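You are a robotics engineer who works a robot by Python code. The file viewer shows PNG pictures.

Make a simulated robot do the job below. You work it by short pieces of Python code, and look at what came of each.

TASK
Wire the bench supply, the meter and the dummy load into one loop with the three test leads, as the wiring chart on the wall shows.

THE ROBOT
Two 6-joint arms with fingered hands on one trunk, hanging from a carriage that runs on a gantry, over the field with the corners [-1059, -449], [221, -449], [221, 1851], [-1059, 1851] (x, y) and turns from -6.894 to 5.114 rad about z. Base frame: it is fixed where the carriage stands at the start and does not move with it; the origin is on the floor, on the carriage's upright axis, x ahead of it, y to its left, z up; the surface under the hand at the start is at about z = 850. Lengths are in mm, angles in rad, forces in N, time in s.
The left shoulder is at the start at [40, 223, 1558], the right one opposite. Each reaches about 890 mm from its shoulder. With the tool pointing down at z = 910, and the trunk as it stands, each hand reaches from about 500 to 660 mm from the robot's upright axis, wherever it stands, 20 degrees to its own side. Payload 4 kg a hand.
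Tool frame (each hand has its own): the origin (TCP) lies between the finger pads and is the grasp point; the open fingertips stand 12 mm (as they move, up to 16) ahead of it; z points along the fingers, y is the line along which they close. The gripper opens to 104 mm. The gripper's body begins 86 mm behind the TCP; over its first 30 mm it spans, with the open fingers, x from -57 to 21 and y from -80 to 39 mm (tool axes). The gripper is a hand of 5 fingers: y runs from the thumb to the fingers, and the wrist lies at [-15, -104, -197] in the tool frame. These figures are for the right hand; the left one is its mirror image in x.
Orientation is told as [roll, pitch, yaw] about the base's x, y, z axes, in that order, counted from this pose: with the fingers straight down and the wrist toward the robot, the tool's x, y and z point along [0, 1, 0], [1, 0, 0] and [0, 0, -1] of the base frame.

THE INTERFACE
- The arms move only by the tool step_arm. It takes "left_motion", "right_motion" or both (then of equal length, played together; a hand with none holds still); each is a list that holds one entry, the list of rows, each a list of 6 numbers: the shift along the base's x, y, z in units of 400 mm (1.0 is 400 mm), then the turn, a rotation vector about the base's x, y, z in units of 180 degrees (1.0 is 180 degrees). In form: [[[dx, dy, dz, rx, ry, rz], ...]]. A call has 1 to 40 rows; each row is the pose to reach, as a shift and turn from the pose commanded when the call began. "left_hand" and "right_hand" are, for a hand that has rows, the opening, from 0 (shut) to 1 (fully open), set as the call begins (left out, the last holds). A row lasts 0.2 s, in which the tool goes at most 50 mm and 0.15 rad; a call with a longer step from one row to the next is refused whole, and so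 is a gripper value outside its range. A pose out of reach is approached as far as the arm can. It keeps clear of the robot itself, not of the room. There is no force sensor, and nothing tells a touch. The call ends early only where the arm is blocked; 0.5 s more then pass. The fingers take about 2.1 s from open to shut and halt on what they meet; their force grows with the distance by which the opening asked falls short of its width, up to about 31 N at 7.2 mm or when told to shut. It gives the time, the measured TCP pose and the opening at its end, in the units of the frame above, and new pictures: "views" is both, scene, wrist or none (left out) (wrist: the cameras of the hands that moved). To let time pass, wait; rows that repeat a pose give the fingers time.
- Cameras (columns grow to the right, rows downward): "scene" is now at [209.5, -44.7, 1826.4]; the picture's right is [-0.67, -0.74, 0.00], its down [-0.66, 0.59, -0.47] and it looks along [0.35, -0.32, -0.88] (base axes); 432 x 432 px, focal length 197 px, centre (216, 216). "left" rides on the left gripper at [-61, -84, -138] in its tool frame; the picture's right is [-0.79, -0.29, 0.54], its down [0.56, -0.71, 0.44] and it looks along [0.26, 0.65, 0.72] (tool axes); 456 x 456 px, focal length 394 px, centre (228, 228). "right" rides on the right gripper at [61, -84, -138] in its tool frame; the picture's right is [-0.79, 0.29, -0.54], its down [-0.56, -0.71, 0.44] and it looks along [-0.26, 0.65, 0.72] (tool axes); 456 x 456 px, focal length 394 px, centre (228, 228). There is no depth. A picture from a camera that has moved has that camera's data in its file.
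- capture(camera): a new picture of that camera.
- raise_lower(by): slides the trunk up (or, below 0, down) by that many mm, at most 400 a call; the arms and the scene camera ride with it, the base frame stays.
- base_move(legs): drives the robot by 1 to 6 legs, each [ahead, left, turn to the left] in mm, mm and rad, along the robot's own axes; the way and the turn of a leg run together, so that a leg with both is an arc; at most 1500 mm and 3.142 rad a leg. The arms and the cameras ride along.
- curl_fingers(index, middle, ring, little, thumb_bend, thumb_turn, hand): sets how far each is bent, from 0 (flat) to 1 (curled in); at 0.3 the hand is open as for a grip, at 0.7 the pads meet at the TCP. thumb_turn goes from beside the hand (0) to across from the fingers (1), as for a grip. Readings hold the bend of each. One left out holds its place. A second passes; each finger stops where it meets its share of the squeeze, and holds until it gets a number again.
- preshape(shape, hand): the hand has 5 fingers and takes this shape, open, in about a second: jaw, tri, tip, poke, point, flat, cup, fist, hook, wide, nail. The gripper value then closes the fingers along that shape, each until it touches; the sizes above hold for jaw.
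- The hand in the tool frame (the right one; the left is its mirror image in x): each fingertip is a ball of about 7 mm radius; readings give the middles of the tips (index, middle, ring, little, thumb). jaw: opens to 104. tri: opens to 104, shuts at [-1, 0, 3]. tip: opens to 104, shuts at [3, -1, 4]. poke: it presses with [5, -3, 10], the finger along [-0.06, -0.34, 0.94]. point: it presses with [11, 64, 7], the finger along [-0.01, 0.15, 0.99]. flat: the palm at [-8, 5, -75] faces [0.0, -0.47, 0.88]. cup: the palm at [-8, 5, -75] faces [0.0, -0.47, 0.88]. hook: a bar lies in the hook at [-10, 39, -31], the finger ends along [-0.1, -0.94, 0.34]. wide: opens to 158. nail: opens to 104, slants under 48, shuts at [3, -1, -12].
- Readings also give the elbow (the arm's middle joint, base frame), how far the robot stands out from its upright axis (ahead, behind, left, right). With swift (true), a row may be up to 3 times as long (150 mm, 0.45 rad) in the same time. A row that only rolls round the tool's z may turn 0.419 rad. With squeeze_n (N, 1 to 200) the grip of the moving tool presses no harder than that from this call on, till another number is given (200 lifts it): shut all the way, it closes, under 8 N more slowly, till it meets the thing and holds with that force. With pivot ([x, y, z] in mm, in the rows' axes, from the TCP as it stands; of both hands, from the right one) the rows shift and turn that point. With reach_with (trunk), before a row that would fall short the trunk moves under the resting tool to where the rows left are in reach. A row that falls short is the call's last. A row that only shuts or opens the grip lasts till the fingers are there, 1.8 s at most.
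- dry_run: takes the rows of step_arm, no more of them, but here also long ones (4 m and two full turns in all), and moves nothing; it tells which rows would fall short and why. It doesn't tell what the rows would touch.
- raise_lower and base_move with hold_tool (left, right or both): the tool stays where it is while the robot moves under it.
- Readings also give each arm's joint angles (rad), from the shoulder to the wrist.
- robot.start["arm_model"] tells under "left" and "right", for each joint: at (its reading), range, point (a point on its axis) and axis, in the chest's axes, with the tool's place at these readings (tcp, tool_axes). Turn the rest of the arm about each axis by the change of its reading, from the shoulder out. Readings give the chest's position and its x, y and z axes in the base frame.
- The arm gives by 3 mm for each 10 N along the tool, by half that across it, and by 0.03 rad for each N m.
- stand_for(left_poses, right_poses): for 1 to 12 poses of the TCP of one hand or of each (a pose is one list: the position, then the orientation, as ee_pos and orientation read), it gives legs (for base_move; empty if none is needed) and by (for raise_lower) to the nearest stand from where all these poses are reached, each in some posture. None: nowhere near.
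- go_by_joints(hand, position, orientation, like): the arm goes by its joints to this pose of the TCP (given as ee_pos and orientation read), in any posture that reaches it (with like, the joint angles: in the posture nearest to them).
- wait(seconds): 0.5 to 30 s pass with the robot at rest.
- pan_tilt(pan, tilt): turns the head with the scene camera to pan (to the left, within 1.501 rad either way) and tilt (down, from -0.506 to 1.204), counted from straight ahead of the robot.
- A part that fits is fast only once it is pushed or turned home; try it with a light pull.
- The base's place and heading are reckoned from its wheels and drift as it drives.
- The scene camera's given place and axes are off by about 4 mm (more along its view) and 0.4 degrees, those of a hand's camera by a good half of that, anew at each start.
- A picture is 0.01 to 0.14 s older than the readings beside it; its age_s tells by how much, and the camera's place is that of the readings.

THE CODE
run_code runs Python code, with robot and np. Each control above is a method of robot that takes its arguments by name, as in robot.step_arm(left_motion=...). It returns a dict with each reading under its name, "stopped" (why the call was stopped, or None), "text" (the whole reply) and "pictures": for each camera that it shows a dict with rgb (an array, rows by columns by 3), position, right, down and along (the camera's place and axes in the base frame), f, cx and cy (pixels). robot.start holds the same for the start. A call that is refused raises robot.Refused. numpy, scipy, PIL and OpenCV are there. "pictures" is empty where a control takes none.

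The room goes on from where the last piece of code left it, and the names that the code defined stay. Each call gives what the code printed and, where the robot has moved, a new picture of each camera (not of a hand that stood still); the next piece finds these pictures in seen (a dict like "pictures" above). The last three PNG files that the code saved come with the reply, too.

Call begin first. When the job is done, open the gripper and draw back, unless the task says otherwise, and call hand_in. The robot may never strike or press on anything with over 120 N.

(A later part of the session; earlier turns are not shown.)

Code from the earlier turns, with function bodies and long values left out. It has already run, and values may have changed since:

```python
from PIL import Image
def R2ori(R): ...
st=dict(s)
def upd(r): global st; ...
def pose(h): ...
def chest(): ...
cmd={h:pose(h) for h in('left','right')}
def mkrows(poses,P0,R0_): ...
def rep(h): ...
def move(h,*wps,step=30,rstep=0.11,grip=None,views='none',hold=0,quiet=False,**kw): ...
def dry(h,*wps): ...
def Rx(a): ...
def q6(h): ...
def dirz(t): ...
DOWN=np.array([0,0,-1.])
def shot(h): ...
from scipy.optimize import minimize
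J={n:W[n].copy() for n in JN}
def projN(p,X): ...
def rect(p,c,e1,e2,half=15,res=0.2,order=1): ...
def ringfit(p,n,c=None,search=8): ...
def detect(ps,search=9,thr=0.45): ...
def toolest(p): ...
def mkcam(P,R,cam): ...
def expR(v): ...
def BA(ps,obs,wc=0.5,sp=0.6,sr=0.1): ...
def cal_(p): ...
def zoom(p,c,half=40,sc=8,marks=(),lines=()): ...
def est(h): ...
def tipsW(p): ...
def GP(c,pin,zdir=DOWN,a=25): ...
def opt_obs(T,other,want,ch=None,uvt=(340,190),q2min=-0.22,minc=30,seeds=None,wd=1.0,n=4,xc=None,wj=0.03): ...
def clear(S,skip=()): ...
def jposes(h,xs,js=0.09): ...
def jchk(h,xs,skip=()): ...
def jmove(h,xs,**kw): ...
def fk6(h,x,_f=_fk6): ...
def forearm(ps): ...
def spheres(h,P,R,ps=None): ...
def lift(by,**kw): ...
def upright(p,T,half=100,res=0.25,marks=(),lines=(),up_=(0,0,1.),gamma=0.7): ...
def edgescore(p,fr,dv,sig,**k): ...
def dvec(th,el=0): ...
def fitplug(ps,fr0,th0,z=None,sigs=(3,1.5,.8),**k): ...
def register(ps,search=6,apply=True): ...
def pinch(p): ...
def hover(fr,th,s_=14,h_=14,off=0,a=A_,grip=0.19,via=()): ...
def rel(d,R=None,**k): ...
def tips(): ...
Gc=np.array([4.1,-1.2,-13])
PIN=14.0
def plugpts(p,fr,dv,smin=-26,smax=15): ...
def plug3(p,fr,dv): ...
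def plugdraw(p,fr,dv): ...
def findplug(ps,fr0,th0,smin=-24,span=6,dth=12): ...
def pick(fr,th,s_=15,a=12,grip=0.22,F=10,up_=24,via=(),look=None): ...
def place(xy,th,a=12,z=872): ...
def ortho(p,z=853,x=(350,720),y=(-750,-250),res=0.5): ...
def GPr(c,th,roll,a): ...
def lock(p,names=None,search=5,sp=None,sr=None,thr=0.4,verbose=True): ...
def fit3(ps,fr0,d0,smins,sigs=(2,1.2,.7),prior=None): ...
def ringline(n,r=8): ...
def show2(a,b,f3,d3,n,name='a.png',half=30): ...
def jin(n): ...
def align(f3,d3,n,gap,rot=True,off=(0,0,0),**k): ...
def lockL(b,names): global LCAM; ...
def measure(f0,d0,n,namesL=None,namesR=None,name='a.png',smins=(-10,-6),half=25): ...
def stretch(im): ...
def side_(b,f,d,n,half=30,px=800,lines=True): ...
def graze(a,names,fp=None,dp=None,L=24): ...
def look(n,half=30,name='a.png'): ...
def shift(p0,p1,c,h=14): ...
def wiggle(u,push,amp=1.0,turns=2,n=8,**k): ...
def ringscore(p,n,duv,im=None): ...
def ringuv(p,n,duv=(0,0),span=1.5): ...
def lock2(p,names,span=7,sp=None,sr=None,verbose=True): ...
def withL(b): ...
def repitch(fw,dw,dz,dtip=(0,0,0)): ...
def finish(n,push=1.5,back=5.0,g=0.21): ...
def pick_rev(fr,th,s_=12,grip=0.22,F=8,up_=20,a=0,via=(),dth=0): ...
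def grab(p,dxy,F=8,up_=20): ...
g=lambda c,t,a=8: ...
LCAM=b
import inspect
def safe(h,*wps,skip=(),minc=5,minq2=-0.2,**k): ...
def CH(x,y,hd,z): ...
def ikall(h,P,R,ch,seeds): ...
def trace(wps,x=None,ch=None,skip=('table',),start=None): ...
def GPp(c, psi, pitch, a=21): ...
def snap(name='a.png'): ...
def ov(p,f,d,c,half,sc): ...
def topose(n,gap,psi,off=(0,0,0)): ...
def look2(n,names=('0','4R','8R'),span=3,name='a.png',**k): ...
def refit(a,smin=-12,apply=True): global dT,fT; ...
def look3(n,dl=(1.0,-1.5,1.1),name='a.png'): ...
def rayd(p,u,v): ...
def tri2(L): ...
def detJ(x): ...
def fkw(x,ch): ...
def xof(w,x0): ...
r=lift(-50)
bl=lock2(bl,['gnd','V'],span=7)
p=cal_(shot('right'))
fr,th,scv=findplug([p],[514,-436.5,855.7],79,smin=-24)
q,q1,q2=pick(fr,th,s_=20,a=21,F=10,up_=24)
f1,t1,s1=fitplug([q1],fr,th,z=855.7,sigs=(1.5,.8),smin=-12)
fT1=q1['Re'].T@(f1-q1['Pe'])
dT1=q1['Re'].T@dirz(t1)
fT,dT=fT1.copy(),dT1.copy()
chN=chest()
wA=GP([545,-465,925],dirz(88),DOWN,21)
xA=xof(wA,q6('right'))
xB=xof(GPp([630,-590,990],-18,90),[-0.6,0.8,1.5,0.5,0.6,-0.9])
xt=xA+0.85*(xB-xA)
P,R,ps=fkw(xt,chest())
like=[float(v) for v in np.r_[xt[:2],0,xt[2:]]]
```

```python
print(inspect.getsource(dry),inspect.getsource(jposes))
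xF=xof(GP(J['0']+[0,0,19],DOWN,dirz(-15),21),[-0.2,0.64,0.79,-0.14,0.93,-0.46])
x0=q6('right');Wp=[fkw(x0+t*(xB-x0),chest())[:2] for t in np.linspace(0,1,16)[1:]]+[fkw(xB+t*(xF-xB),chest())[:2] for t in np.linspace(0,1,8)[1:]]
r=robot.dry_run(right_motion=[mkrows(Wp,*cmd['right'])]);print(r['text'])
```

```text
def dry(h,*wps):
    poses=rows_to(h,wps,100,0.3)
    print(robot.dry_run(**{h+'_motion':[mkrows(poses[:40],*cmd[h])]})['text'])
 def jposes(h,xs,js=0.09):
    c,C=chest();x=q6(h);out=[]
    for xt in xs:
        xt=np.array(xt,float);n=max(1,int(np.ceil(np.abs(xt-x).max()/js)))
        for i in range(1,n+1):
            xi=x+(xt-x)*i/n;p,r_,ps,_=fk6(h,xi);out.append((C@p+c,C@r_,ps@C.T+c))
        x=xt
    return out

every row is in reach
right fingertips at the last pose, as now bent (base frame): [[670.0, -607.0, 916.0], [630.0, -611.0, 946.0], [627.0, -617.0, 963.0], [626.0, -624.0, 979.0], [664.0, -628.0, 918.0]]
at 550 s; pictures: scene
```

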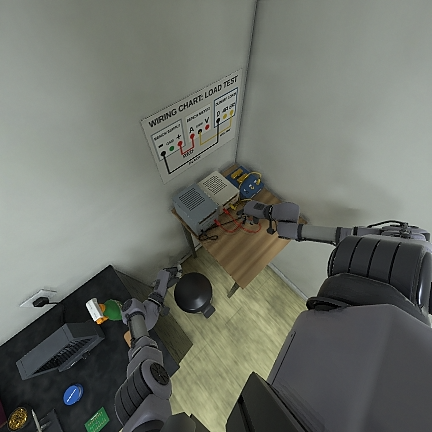

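```python
x0=q6('right')
for ts in([0.07,0.14,0.21,0.28,0.35,0.42,0.49,0.56,0.63],[0.7,0.78]):
    Wp=[fkw(x0+t*(xB-x0),chest())[:2] for t in ts];r=move('right',*Wp,step=45,rstep=0.14,hold=1)
    xe=x0+ts[-1]*(xB-x0);print(xe,q6('right'),detJ(q6('right')))
    if np.abs(xe-q6('right')).max()>0.45:break
snap();print(tips())
```

```text
right pos [ 617.4 -542.2  943.1] err [ 0.16  1.93 -0.34] rerr [-0.09 -0.15 -0.25] w 6.3 q [-0.72  0.84  0.    1.67  0.56  0.29 -0.46] elb [180.7, -598.1, 1249.9] t 551.8
[-0.71  0.84  1.65  0.51  0.3  -0.4 ] [-0.72  0.84  1.67  0.56  0.29 -0.46] 0.11038902914033151
right pos [ 628.6 -563.6  959.6] err [-0.45 -0.51  0.27] rerr [-0.01 -0.1   0.08] w 6.3 q [-0.71  0.85  0.    1.61  0.56  0.41 -0.64] elb [183.3, -599.0, 1251.4] t 552.7
[-0.71  0.85  1.61  0.55  0.41 -0.63] [-0.71  0.85  1.61  0.56  0.41 -0.64] 0.21357123473598863
([6.6, 6.9, -12.5], [0.5, -12.9, -14.0], 20.8)
at 553 s; pictures: scene, right, a.png
```

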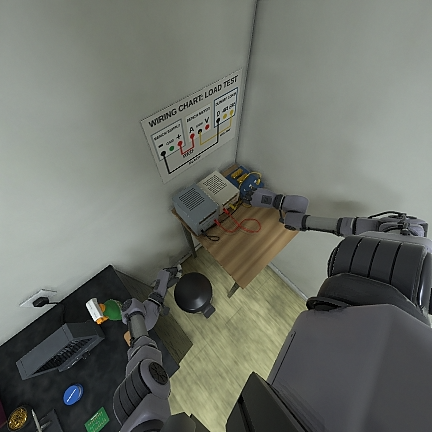

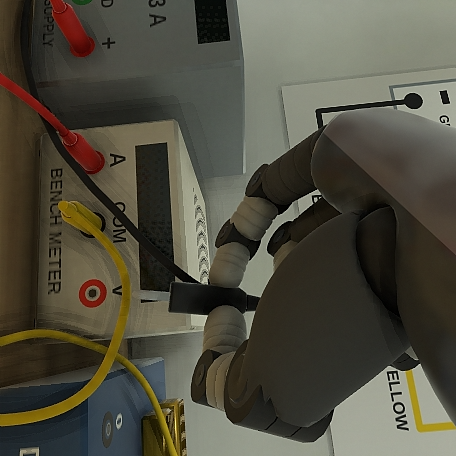

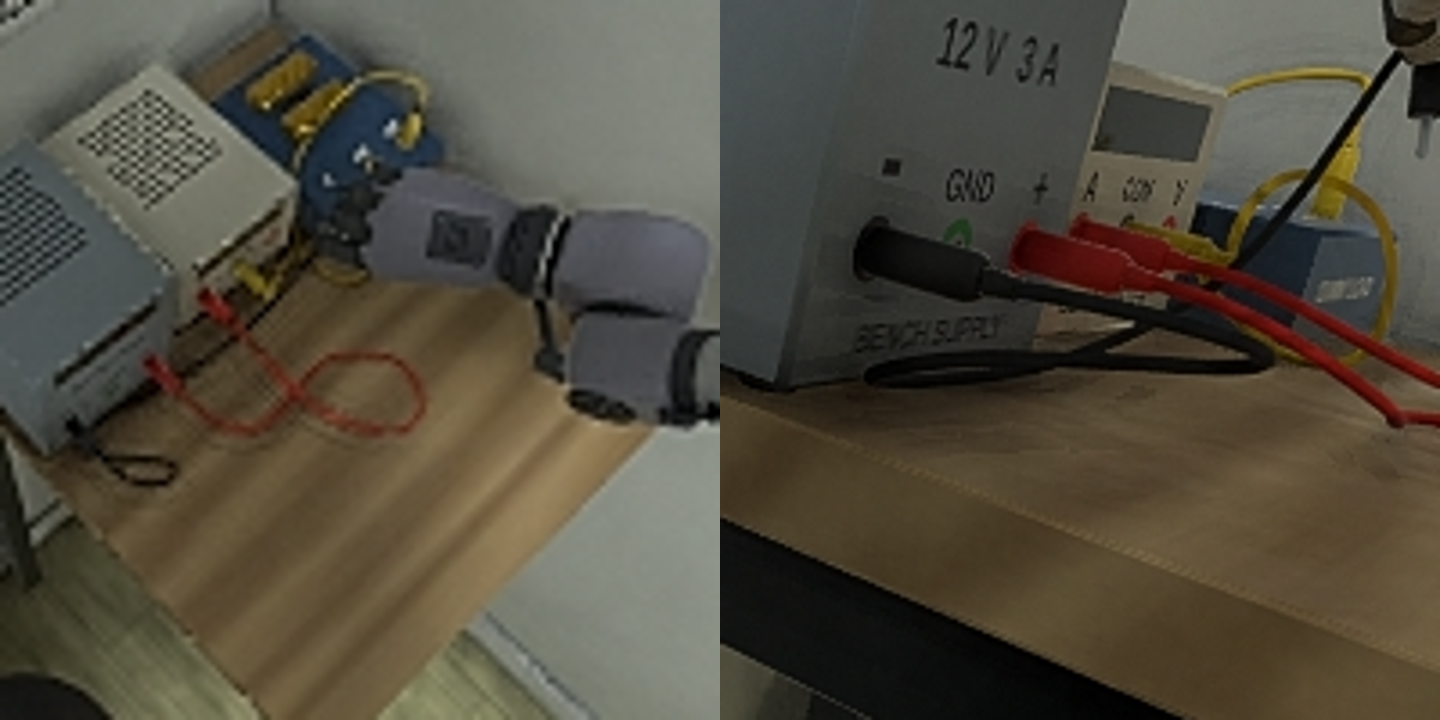

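```python
LC0=dict(LCAM)
def lockplugs(b,cam,names=(('8R',-22),('minus',-24),('plus',-24)),x0=None):
    C0_=np.array([cam['right'],cam['down'],cam['along']]).T
    def mk(x):
        C=expR(np.radians(C0_@np.r_[x[0],x[1],0]))@C0_;q=b;q.update(position=np.array(cam['position'])+[x[3],0,x[2]],right=C[:,0],down=C[:,1],along=C[:,2]);return q
    x=np.zeros(4)
    for sig in(1.5,.8):
        x=minimize(lambda y:-sum(edgescore(mk(y),J[n_],jin(n_),sig,smin=s_) for n_,s_ in names)+0.005*(y[2]**2+y[3]**2),x,method='Nelder-Mead',options=dict(xatol=.005,fatol=1e-4,initial_simplex=np.vstack([x,x+np.diag([.15,.15,1,1])]))).x
    print('lockplugs',x);return mk(x)
cam=dict(LC0);cam['position']=np.array(LC0['position'])+[0,0,-49.5]
bl2=lockplugs(dict(bl),cam);LCAM={k_:bl2[k_] for k_ in('position','right','down','along')}
Image.fromarray(zoom(bl2,(370,150),75,8,lines=[l for n_ in('8R','minus','plus','A') for l in plugdraw(bl2,J[n_],jin(n_))])).save('b.png')
fT=np.array([20.9,-7.9,-4.1]);dT=np.array([0.895,-0.28,0.35]);dT/=np.linalg.norm(dT);refit(cal_(shot('right')));print(fT,dT)
W=[fkw(x0+t*(xB-x0),chest())[:2] for t in(0.86,0.93)]+[topose('0',48,-16,(-14,2,0)),topose('0',35,-16,(-2,1.5,-1))]
trace(W);safe('right',*W,skip=('table','meter'),step=10,rstep=0.06,hold=4)
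a,b,e=look2('0',names=('0','4R'),span=5)
```

```text
lockplugs [ 0.05 -0.31  0.16 -3.12]
refit [0.88 0.24 2.7 ]
[20.76 -8.71 -3.7 ] [ 0.87 -0.32  0.37]
[ 635. -574.  969.] [-0.71  0.86  1.59  0.58  0.47 -0.75] m 0.44 dq 0.06 (54.656, 'meter', 7) elb [ 185. -600. 1252.] oth 386
[ 639. -584.  979.] [-0.7   0.86  1.57  0.6   0.52 -0.86] m 0.45 dq 0.06 (54.919, 'meter', 7) elb [ 187. -601. 1253.] oth 394
[ 665. -615.  981.] [-0.5   0.79  1.24  0.23  0.75 -0.54] m 0.51 dq 0.15 (21.902, 'wally', 5) elb [ 214. -578. 1217.] oth 427
[ 677. -616.  967.] [-0.4   0.74  1.11  0.1   0.79 -0.46] m 0.7 dq 0.07 (21.401, 'wally', 5) elb [ 231. -561. 1197.] oth 424
chk (21.401, 'wally', 5) margin 0.44 other 381 q2min 0.74 [-0.4   0.74  1.11  0.1   0.79 -0.46]
right pos [ 677.5 -616.3  967.1] err [ 0.52 -0.35  0.46] rerr [-0.45 -0.12 -0.05] w 4.7 q [-0.41  0.74  0.    1.13  0.11  0.78 -0.47] elb [227.7, -562.0, 1198.7] t 555.8
lock2 right [-0.62  1.26 -1.97  0.14  0.   -0.02] [('0', 42, [0.1, 0.0]), ('4R', 34, [-0.1, -0.0])]
tip-jack [-3.14  2.22 31.47] dir [ 0. -0. -1.] kin [-2.51  0.87 33.44] ([6.5, 7.8, -11.5], [-1.2, -13.3, -13.5], 22.5)
at 556 s; pictures: scene, right, b.png, a.png
```

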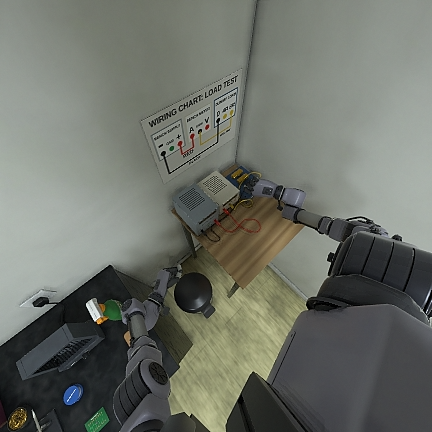

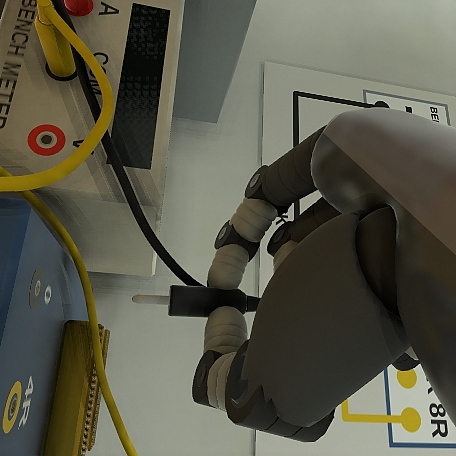

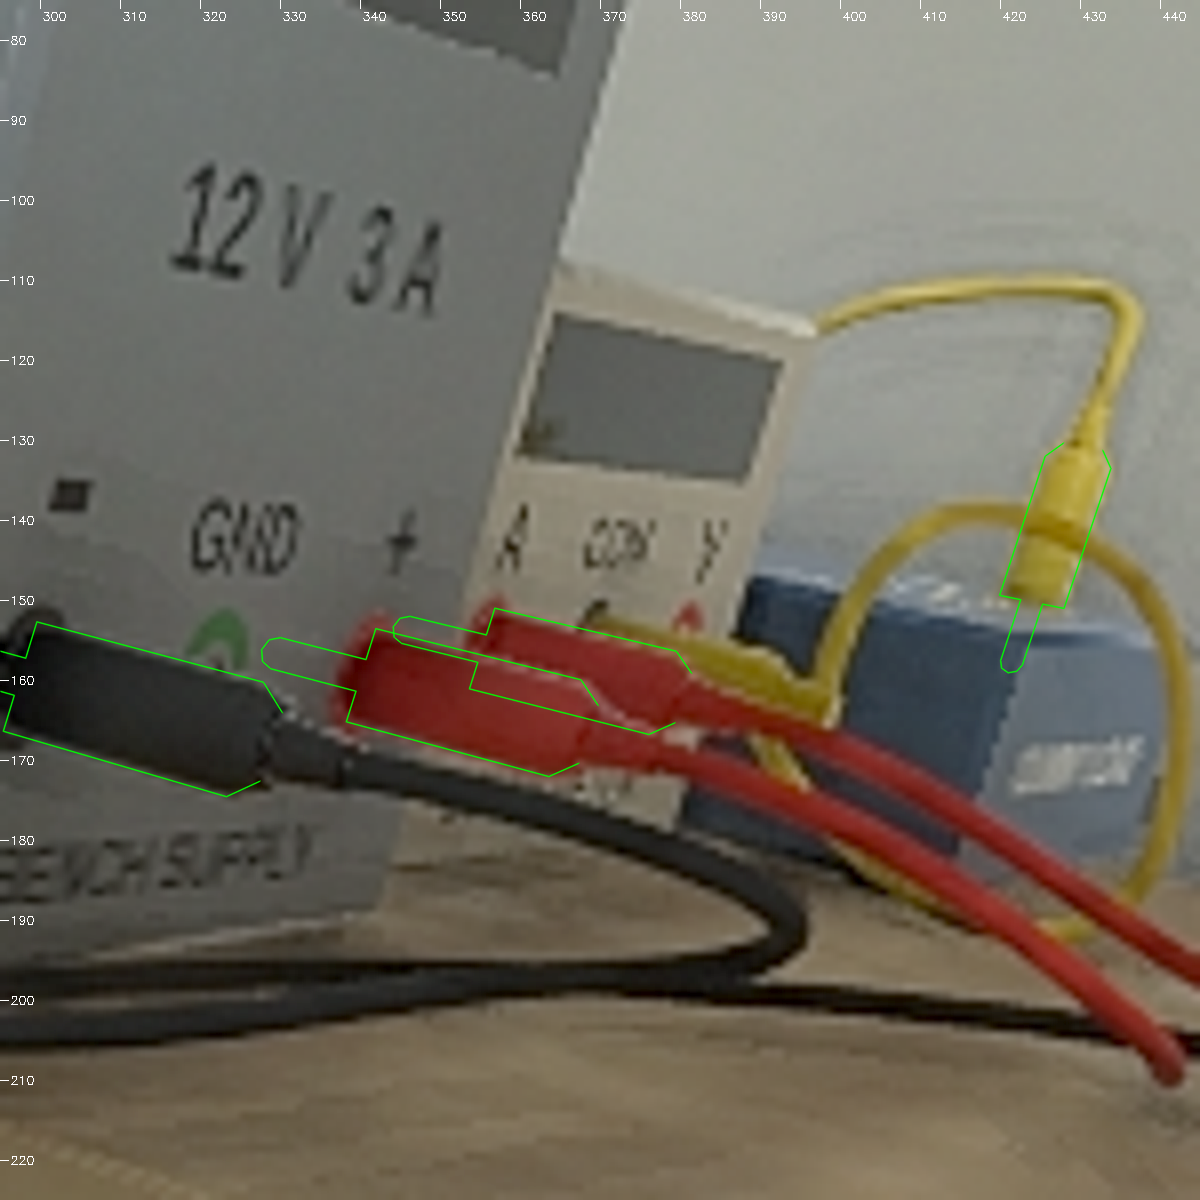

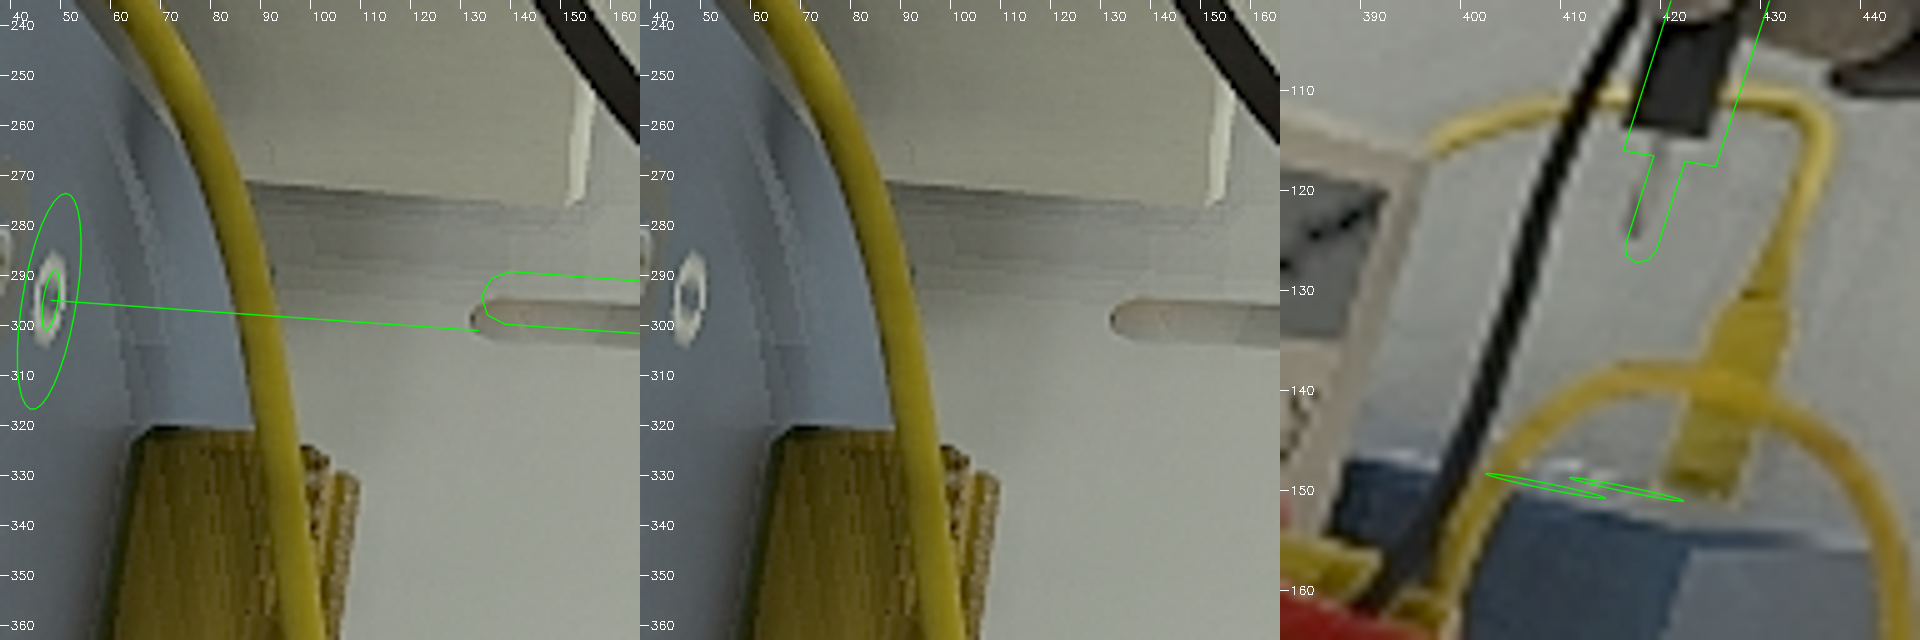

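```python
def look2(n,names,span=2,dl=(1.0,-1.5,1.3),name='a.png',rf=True):
    a0=cal_(shot('right'));a1=dict(a0);a1['Pe']=a0['Pe']+dl;a1['position']=a0['position']+dl
    a=lock2(a1,list(names),span=span,sp=1.2) if names else a1;b=withL(shot('left'))
    if rf:refit(a)
    fp=a['Pe']+a['Re']@fT;dp=a['Re']@dT;e=fp+PIN*dp-J[n];print('tip-jack',e,'dir',dp.round(3),'kin',a1['Pe']+a1['Re']@(fT+PIN*dT)-J[n],tips())
    L=plugdraw(a,fp,dp)+[[projN(a,X) for X in ringline(n,r)] for r in(8,2.2)]+[[projN(a,J[n]),projN(a,J[n]+[0,0,e[2]])]]
    c=projN(a,J[n]+[0,0,e[2]/2+10]);Lb=plugdraw(b,fp,dp)+[[projN(b,X) for X in ringline(n,8)]]+plugdraw(b,J['8R'],DOWN)
    Image.fromarray(np.hstack([zoom(a,c,80,4,lines=L),zoom(a,c,80,4),zoom(b,projN(b,J[n]+[0,0,e[2]/2+10])+[4,0],32,10,lines=Lb)])).save(name)
    return a,b,e
refit(cal_(shot('right')));a,b,e=look2('0',('0','4R','V'));snap('b.png');print(fT,dT)
```

```text
refit [1.38 0.15 2.07]
lock2 right [ 0.34  0.97  0.48 -0.13 -0.01 -0.05] [('0', 18, [-0.1, -0.6]), ('4R', 84, [0.1, 0.1]), ('V', 88, [-0.0, 0.1])]
refit [-0.    0.   -0.01]
tip-jack [-0.89 -1.59 35.1 ] dir [ 0.01 -0.04 -1.  ] kin [-1.24 -2.49 34.61] ([6.5, 7.8, -11.5], [-1.2, -13.3, -13.5], 22.5)
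[20.28 -9.9  -3.18] [ 0.86 -0.35  0.38]
at 556 s; pictures: a.png, b.png
```

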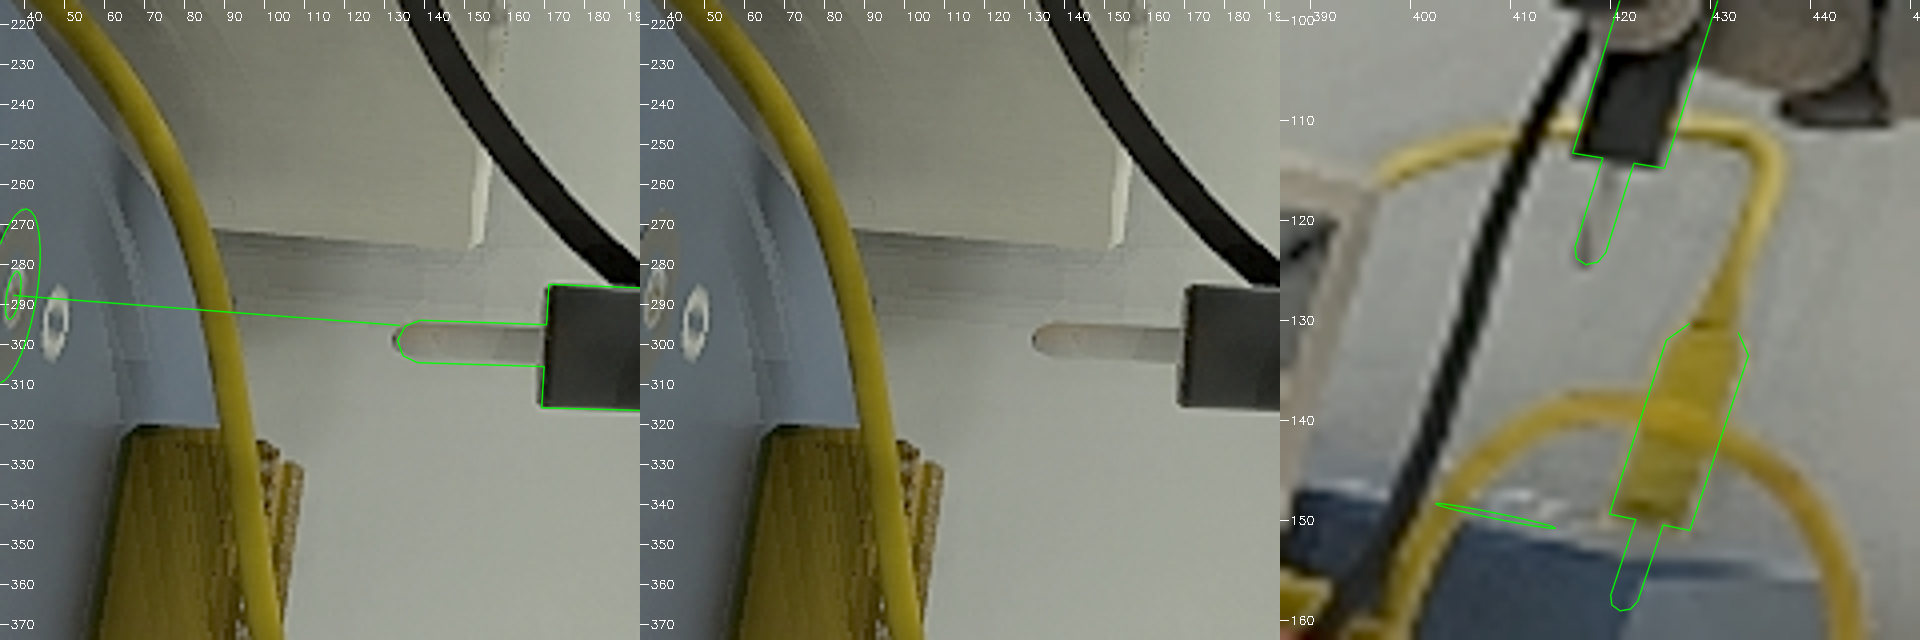

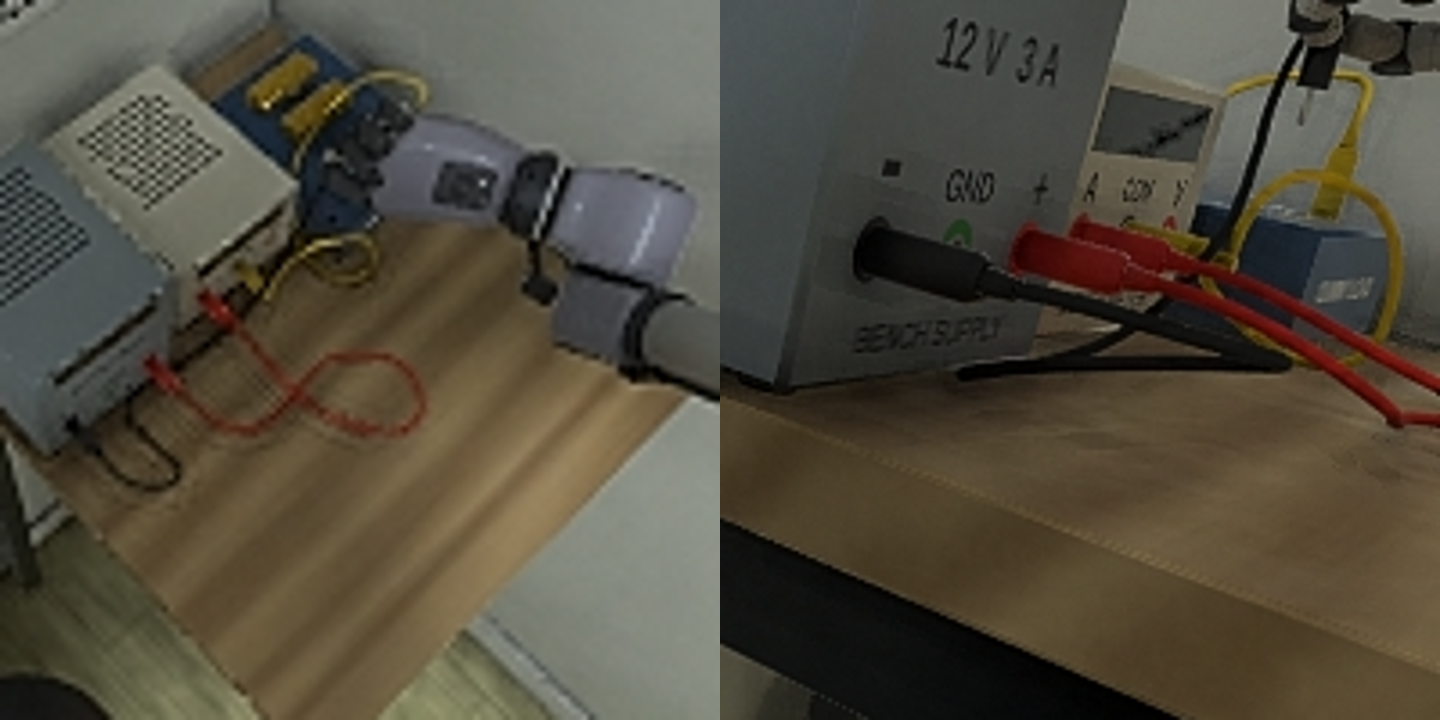

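```python
fp=a['Pe']+a['Re']@fT;dp=a['Re']@dT
align(fp,dp,'0',14,step=5,hold=4);a,b,e=look2('0',('4R','V'))
```

```text
right pos [ 677.8 -614.7  944.7] err [-0.26  1.04 -0.81] rerr [-0.22 -0.02  0.03] w 4.7 q [-0.3   0.68  0.    0.96 -0.01  0.88 -0.39] elb [247.4, -543.5, 1180.1] t 557.7
lock2 right [ 1.17  0.07 -0.56 -0.07 -0.   -0.  ] [('4R', 82, [0.0, -0.0]), ('V', 72, [-0.0, 0.0])]
refit [ 0.06 -0.12 -0.88]
tip-jack [ 0.29  0.21 12.85] dir [-0.    0.02 -1.  ] kin [-0.88  0.18 13.41] ([6.5, 7.8, -11.5], [-1.2, -13.3, -13.5], 22.5)
at 558 s; pictures: scene, right, a.png
```

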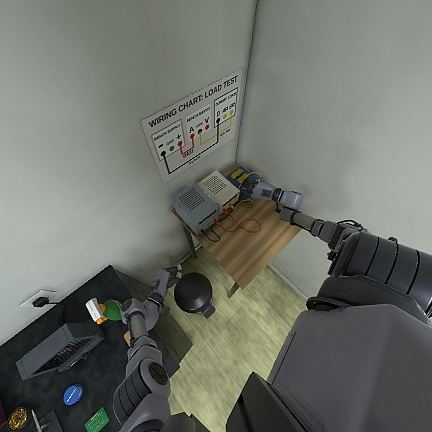

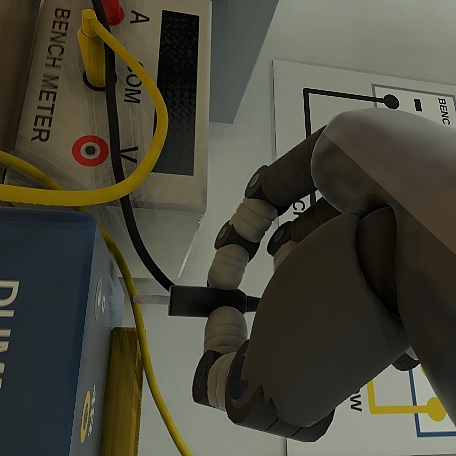

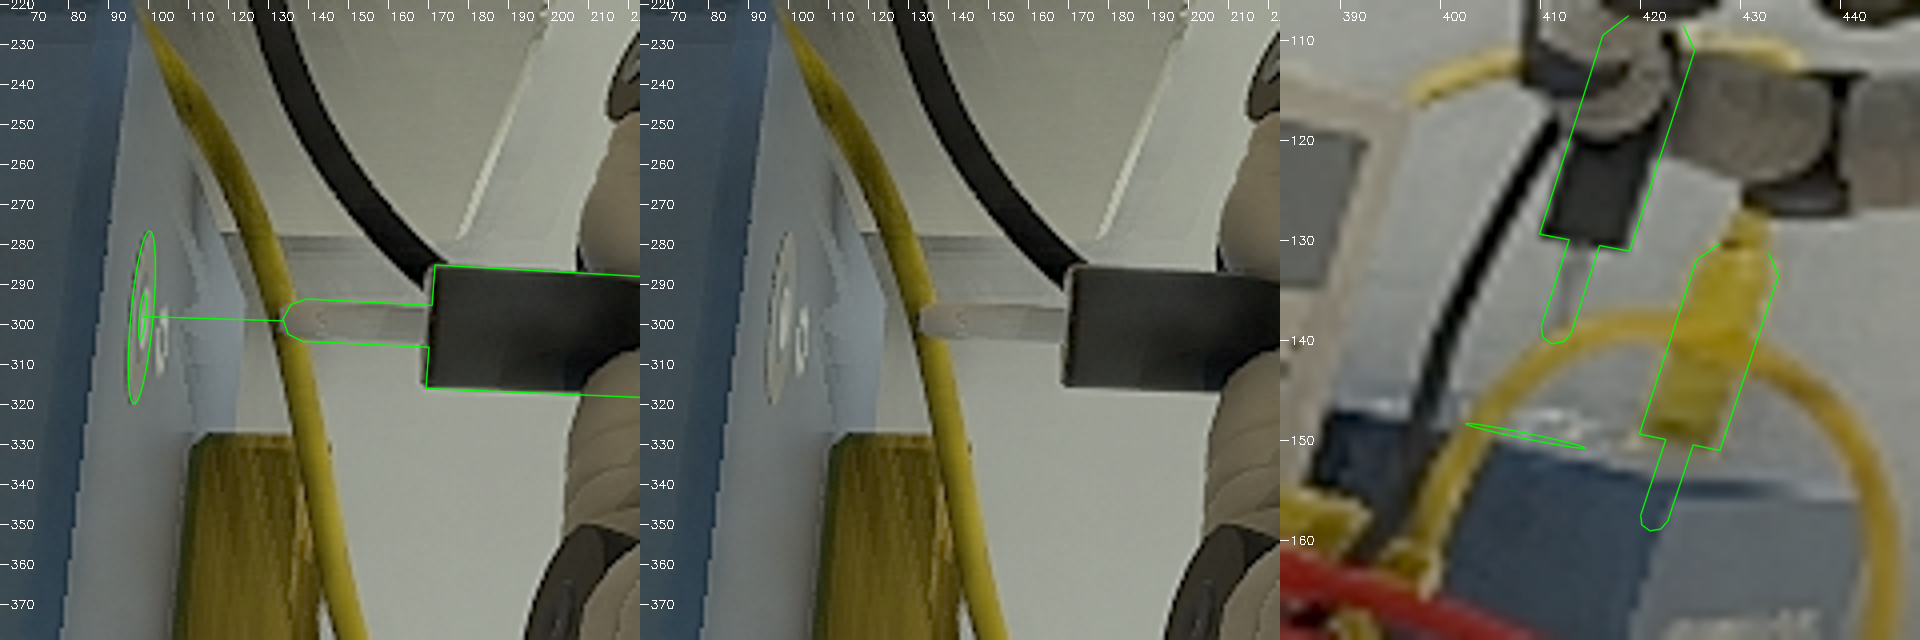

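```python
rel([-0.2,-0.2,-(e[2]-3)],step=2.5,hold=4);a,b,e=look2('0',('4R','V'))
```

```text
right pos [ 677.1 -614.3  935.6] err [-0.76  1.64 -0.06] rerr [-0.22 -0.02  0.03] w 4.7 q [-0.27  0.66  0.    0.9  -0.04  0.92 -0.38] elb [255.4, -535.3, 1172.1] t 559.4
lock2 right [ 0.74  0.58 -0.15 -0.13  0.01 -0.  ] [('4R', 53, [0.0, -0.0]), ('V', 53, [-0.1, 0.0])]
refit [0.02 0.43 0.51]
tip-jack [0.2  0.89 2.74] dir [-0.    0.01 -1.  ] kin [-0.54  0.39  2.9 ] ([6.5, 7.8, -11.5], [-1.2, -13.3, -13.5], 22.5)
at 559 s; pictures: scene, right, a.png
```

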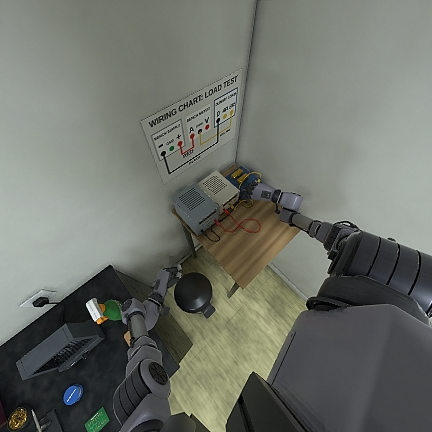

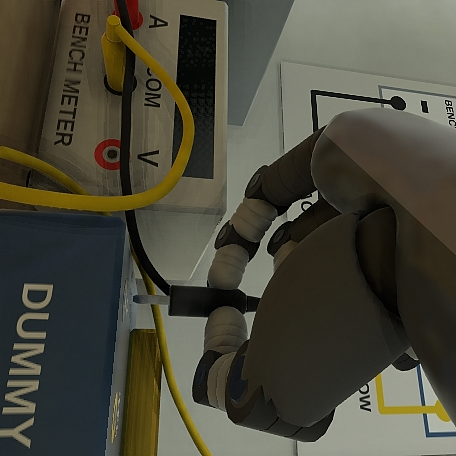

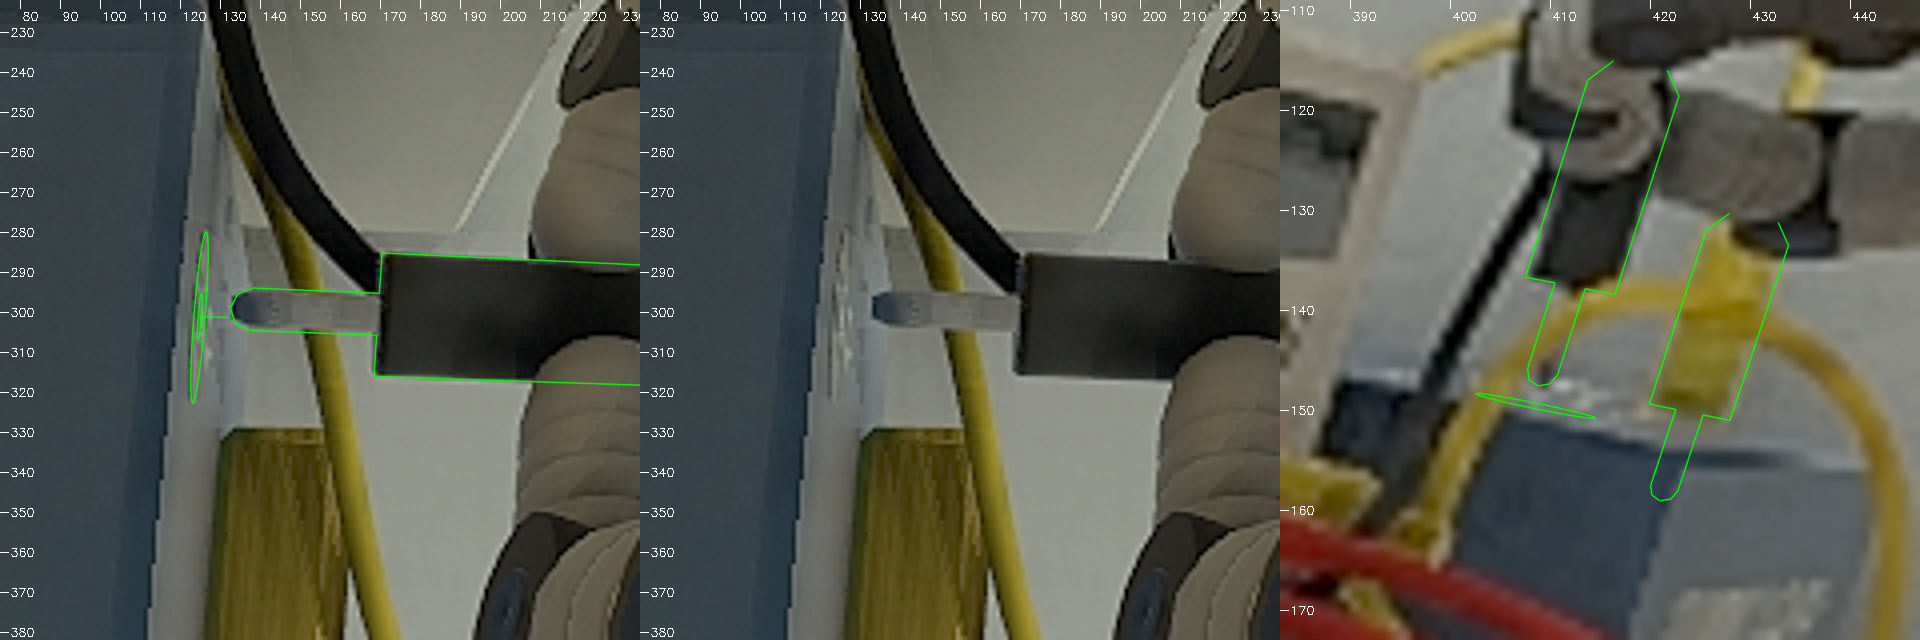

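```python
n='0';rel([0.1,-1.0,-1],hold=3,quiet=True);rel([0,0,-5.5],step=1,hold=3);a,b,e=look2('0',(),dl=(1.7,-1.0,1.1),rf=False)
```

```text
right pos [ 678.5 -615.8  928.8] err [ 0.54  1.14 -0.36] rerr [-0.24  0.1   0.12] w 4.6 q [-0.24  0.65  0.    0.84 -0.07  0.95 -0.38] elb [259.0, -530.3, 1169.4] t 562.2
tip-jack [ 0.76  0.04 -3.25] dir [-0.    0.01 -1.  ] kin [ 0.76  0.04 -3.25] ([6.5, 7.8, -11.5], [-1.2, -13.3, -13.5], 22.5)
at 562 s; pictures: scene, right, a.png
```

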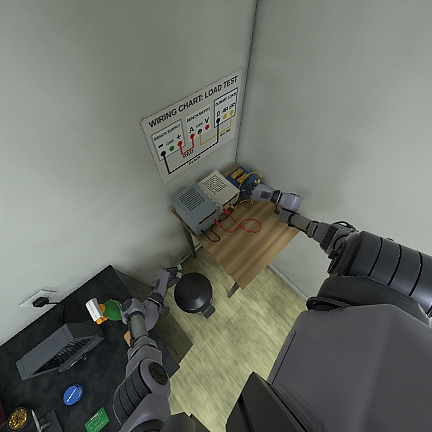

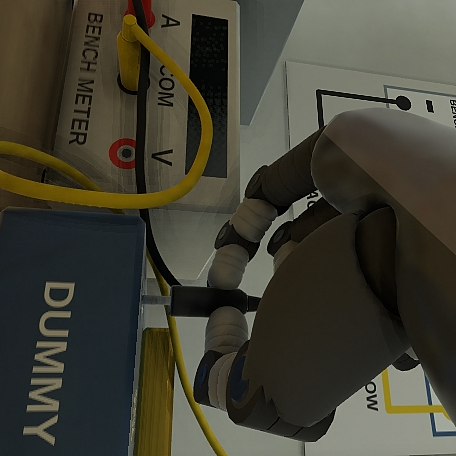

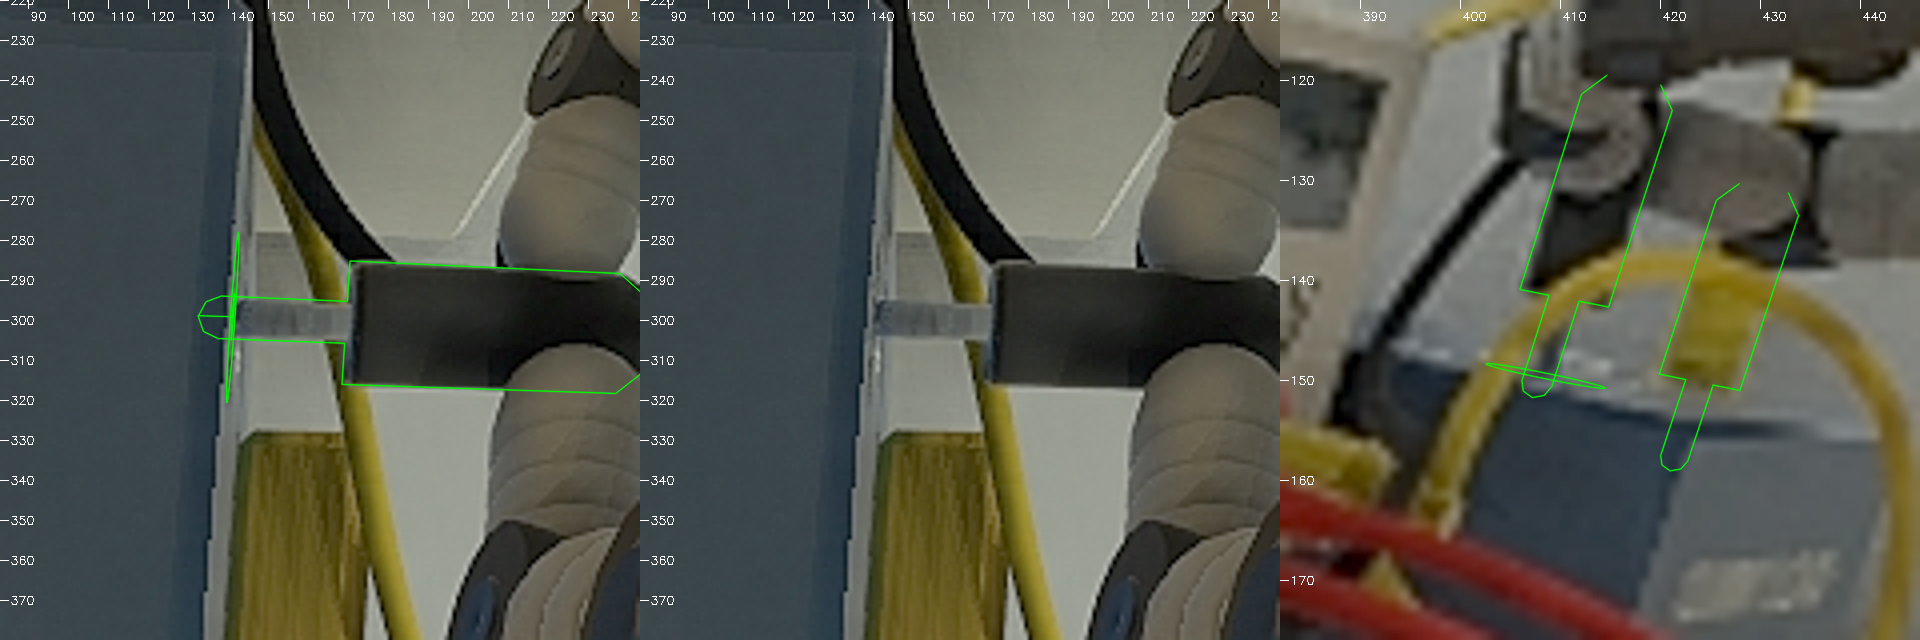

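```python
u=jin(n);rel([-0.5,0,0],quiet=True);wiggle(u,5,0.8,turns=2,grip=0,squeeze_n=16);wiggle(u,3.5,1.0,turns=2);a,b,e=look2('0',(),dl=(1.7,-1.0,1.1),rf=False)
```

```text
right pos [ 677.4 -616.6  924.6] err [-0.06  0.34  0.44] rerr [-0.29 -0.05  0.06] w 3.9 q [-0.22  0.64  0.    0.81 -0.08  0.97 -0.37] elb [264.1, -530.4, 1166.6] t 566.7
right pos [ 679.  -616.2  921.6] err [1.54 0.74 0.94] rerr [-0.35 -0.03  0.24] w 3.5 q [-0.2   0.63  0.    0.78 -0.09  0.99 -0.37] elb [269.4, -524.7, 1167.5] t 570.6
tip-jack [  0.72  -0.94 -10.57] dir [-0.    0.01 -1.  ] kin [  0.72  -0.94 -10.57] ([6.5, 7.8, -11.5], [-0.9, -11.7, -12.9], 20.9)
at 571 s; pictures: scene, right, a.png
```

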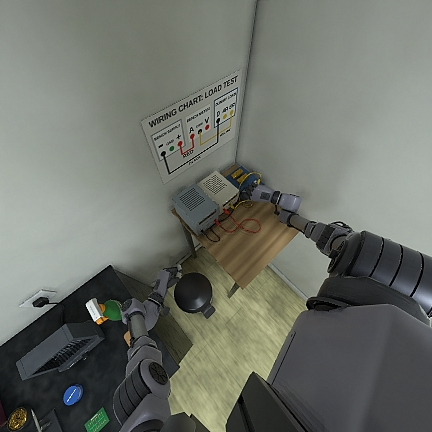

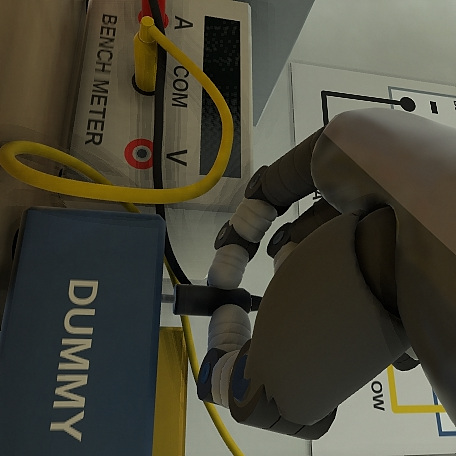

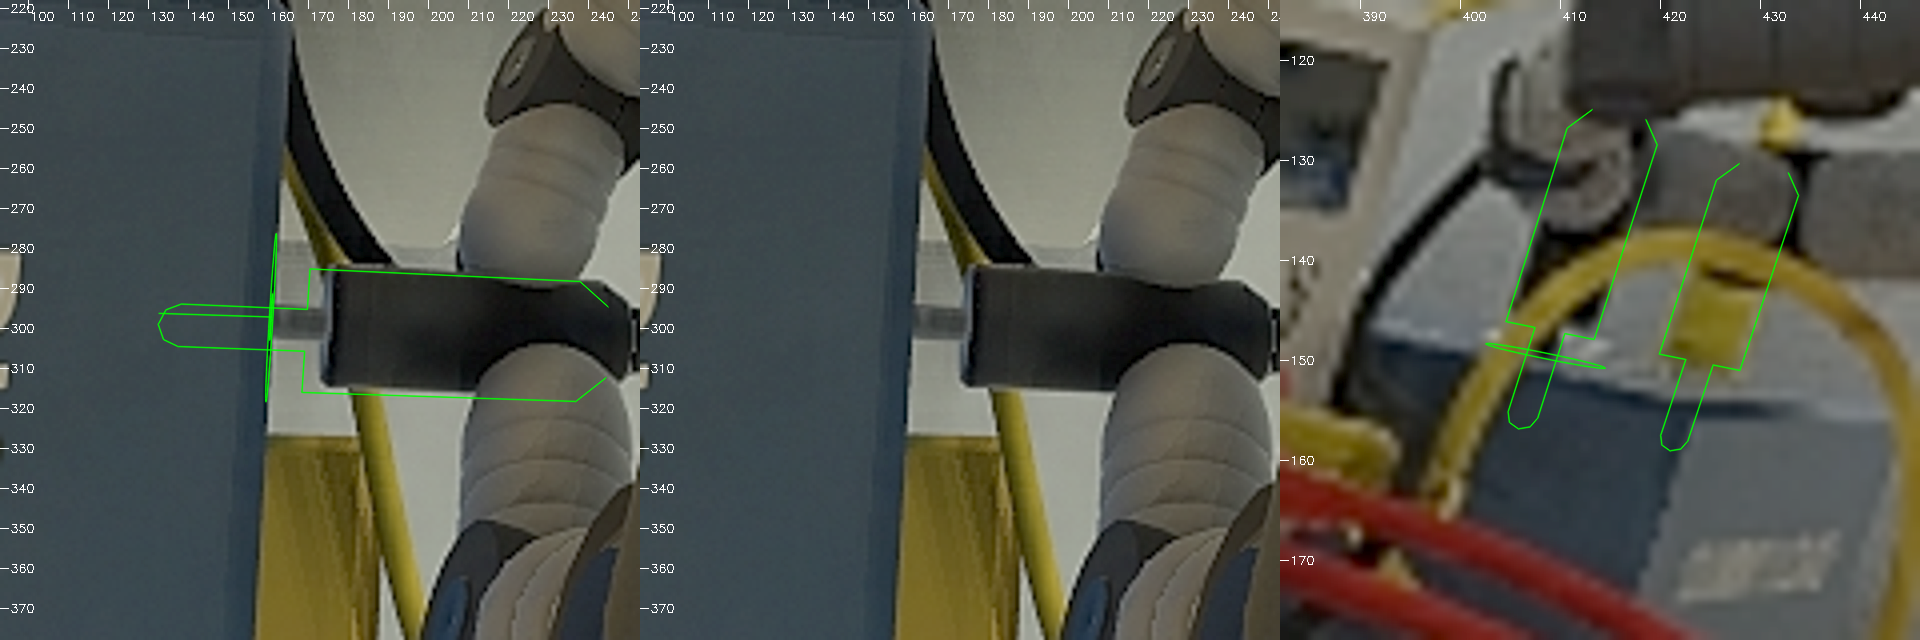

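```python
rel([0,0.4,1],step=1.5,hold=1,quiet=True);rel([0,0,0],grip=0.16,hold=3,quiet=True);rel([0,0,10.5],step=4,hold=3);a,b,e=look2('0',(),dl=(1.7,-1.0,1.1),rf=False,name='b.png')
rel([0,0,0],grip=0,squeeze_n=8,hold=2,quiet=True);rel([0,0,0],grip=0,squeeze_n=20,hold=2,quiet=True);a,b,e=look2('0',(),dl=(1.7,-1.0,1.1),rf=False)
```

```text
right pos [ 677.4 -615.3  931.7] err [-0.06  1.24 -0.46] rerr [-0.35 -0.03  0.01] w 16.6 q [-0.26  0.65  0.    0.87 -0.05  0.93 -0.38] elb [255.1, -534.0, 1169.5] t 574.2
tip-jack [-0.39 -0.08 -0.49] dir [-0.    0.01 -1.  ] kin [-0.39 -0.08 -0.49] ([7.0, 15.0, -12.3], [1.2, -16.2, -12.6], 31.7)
tip-jack [-0.29  0.02 -0.54] dir [-0.    0.01 -1.  ] kin [-0.29  0.02 -0.54] ([5.5, 5.4, -12.1], [-1.8, -12.9, -12.9], 19.7)
at 577 s; pictures: scene, right, b.png, a.png
```

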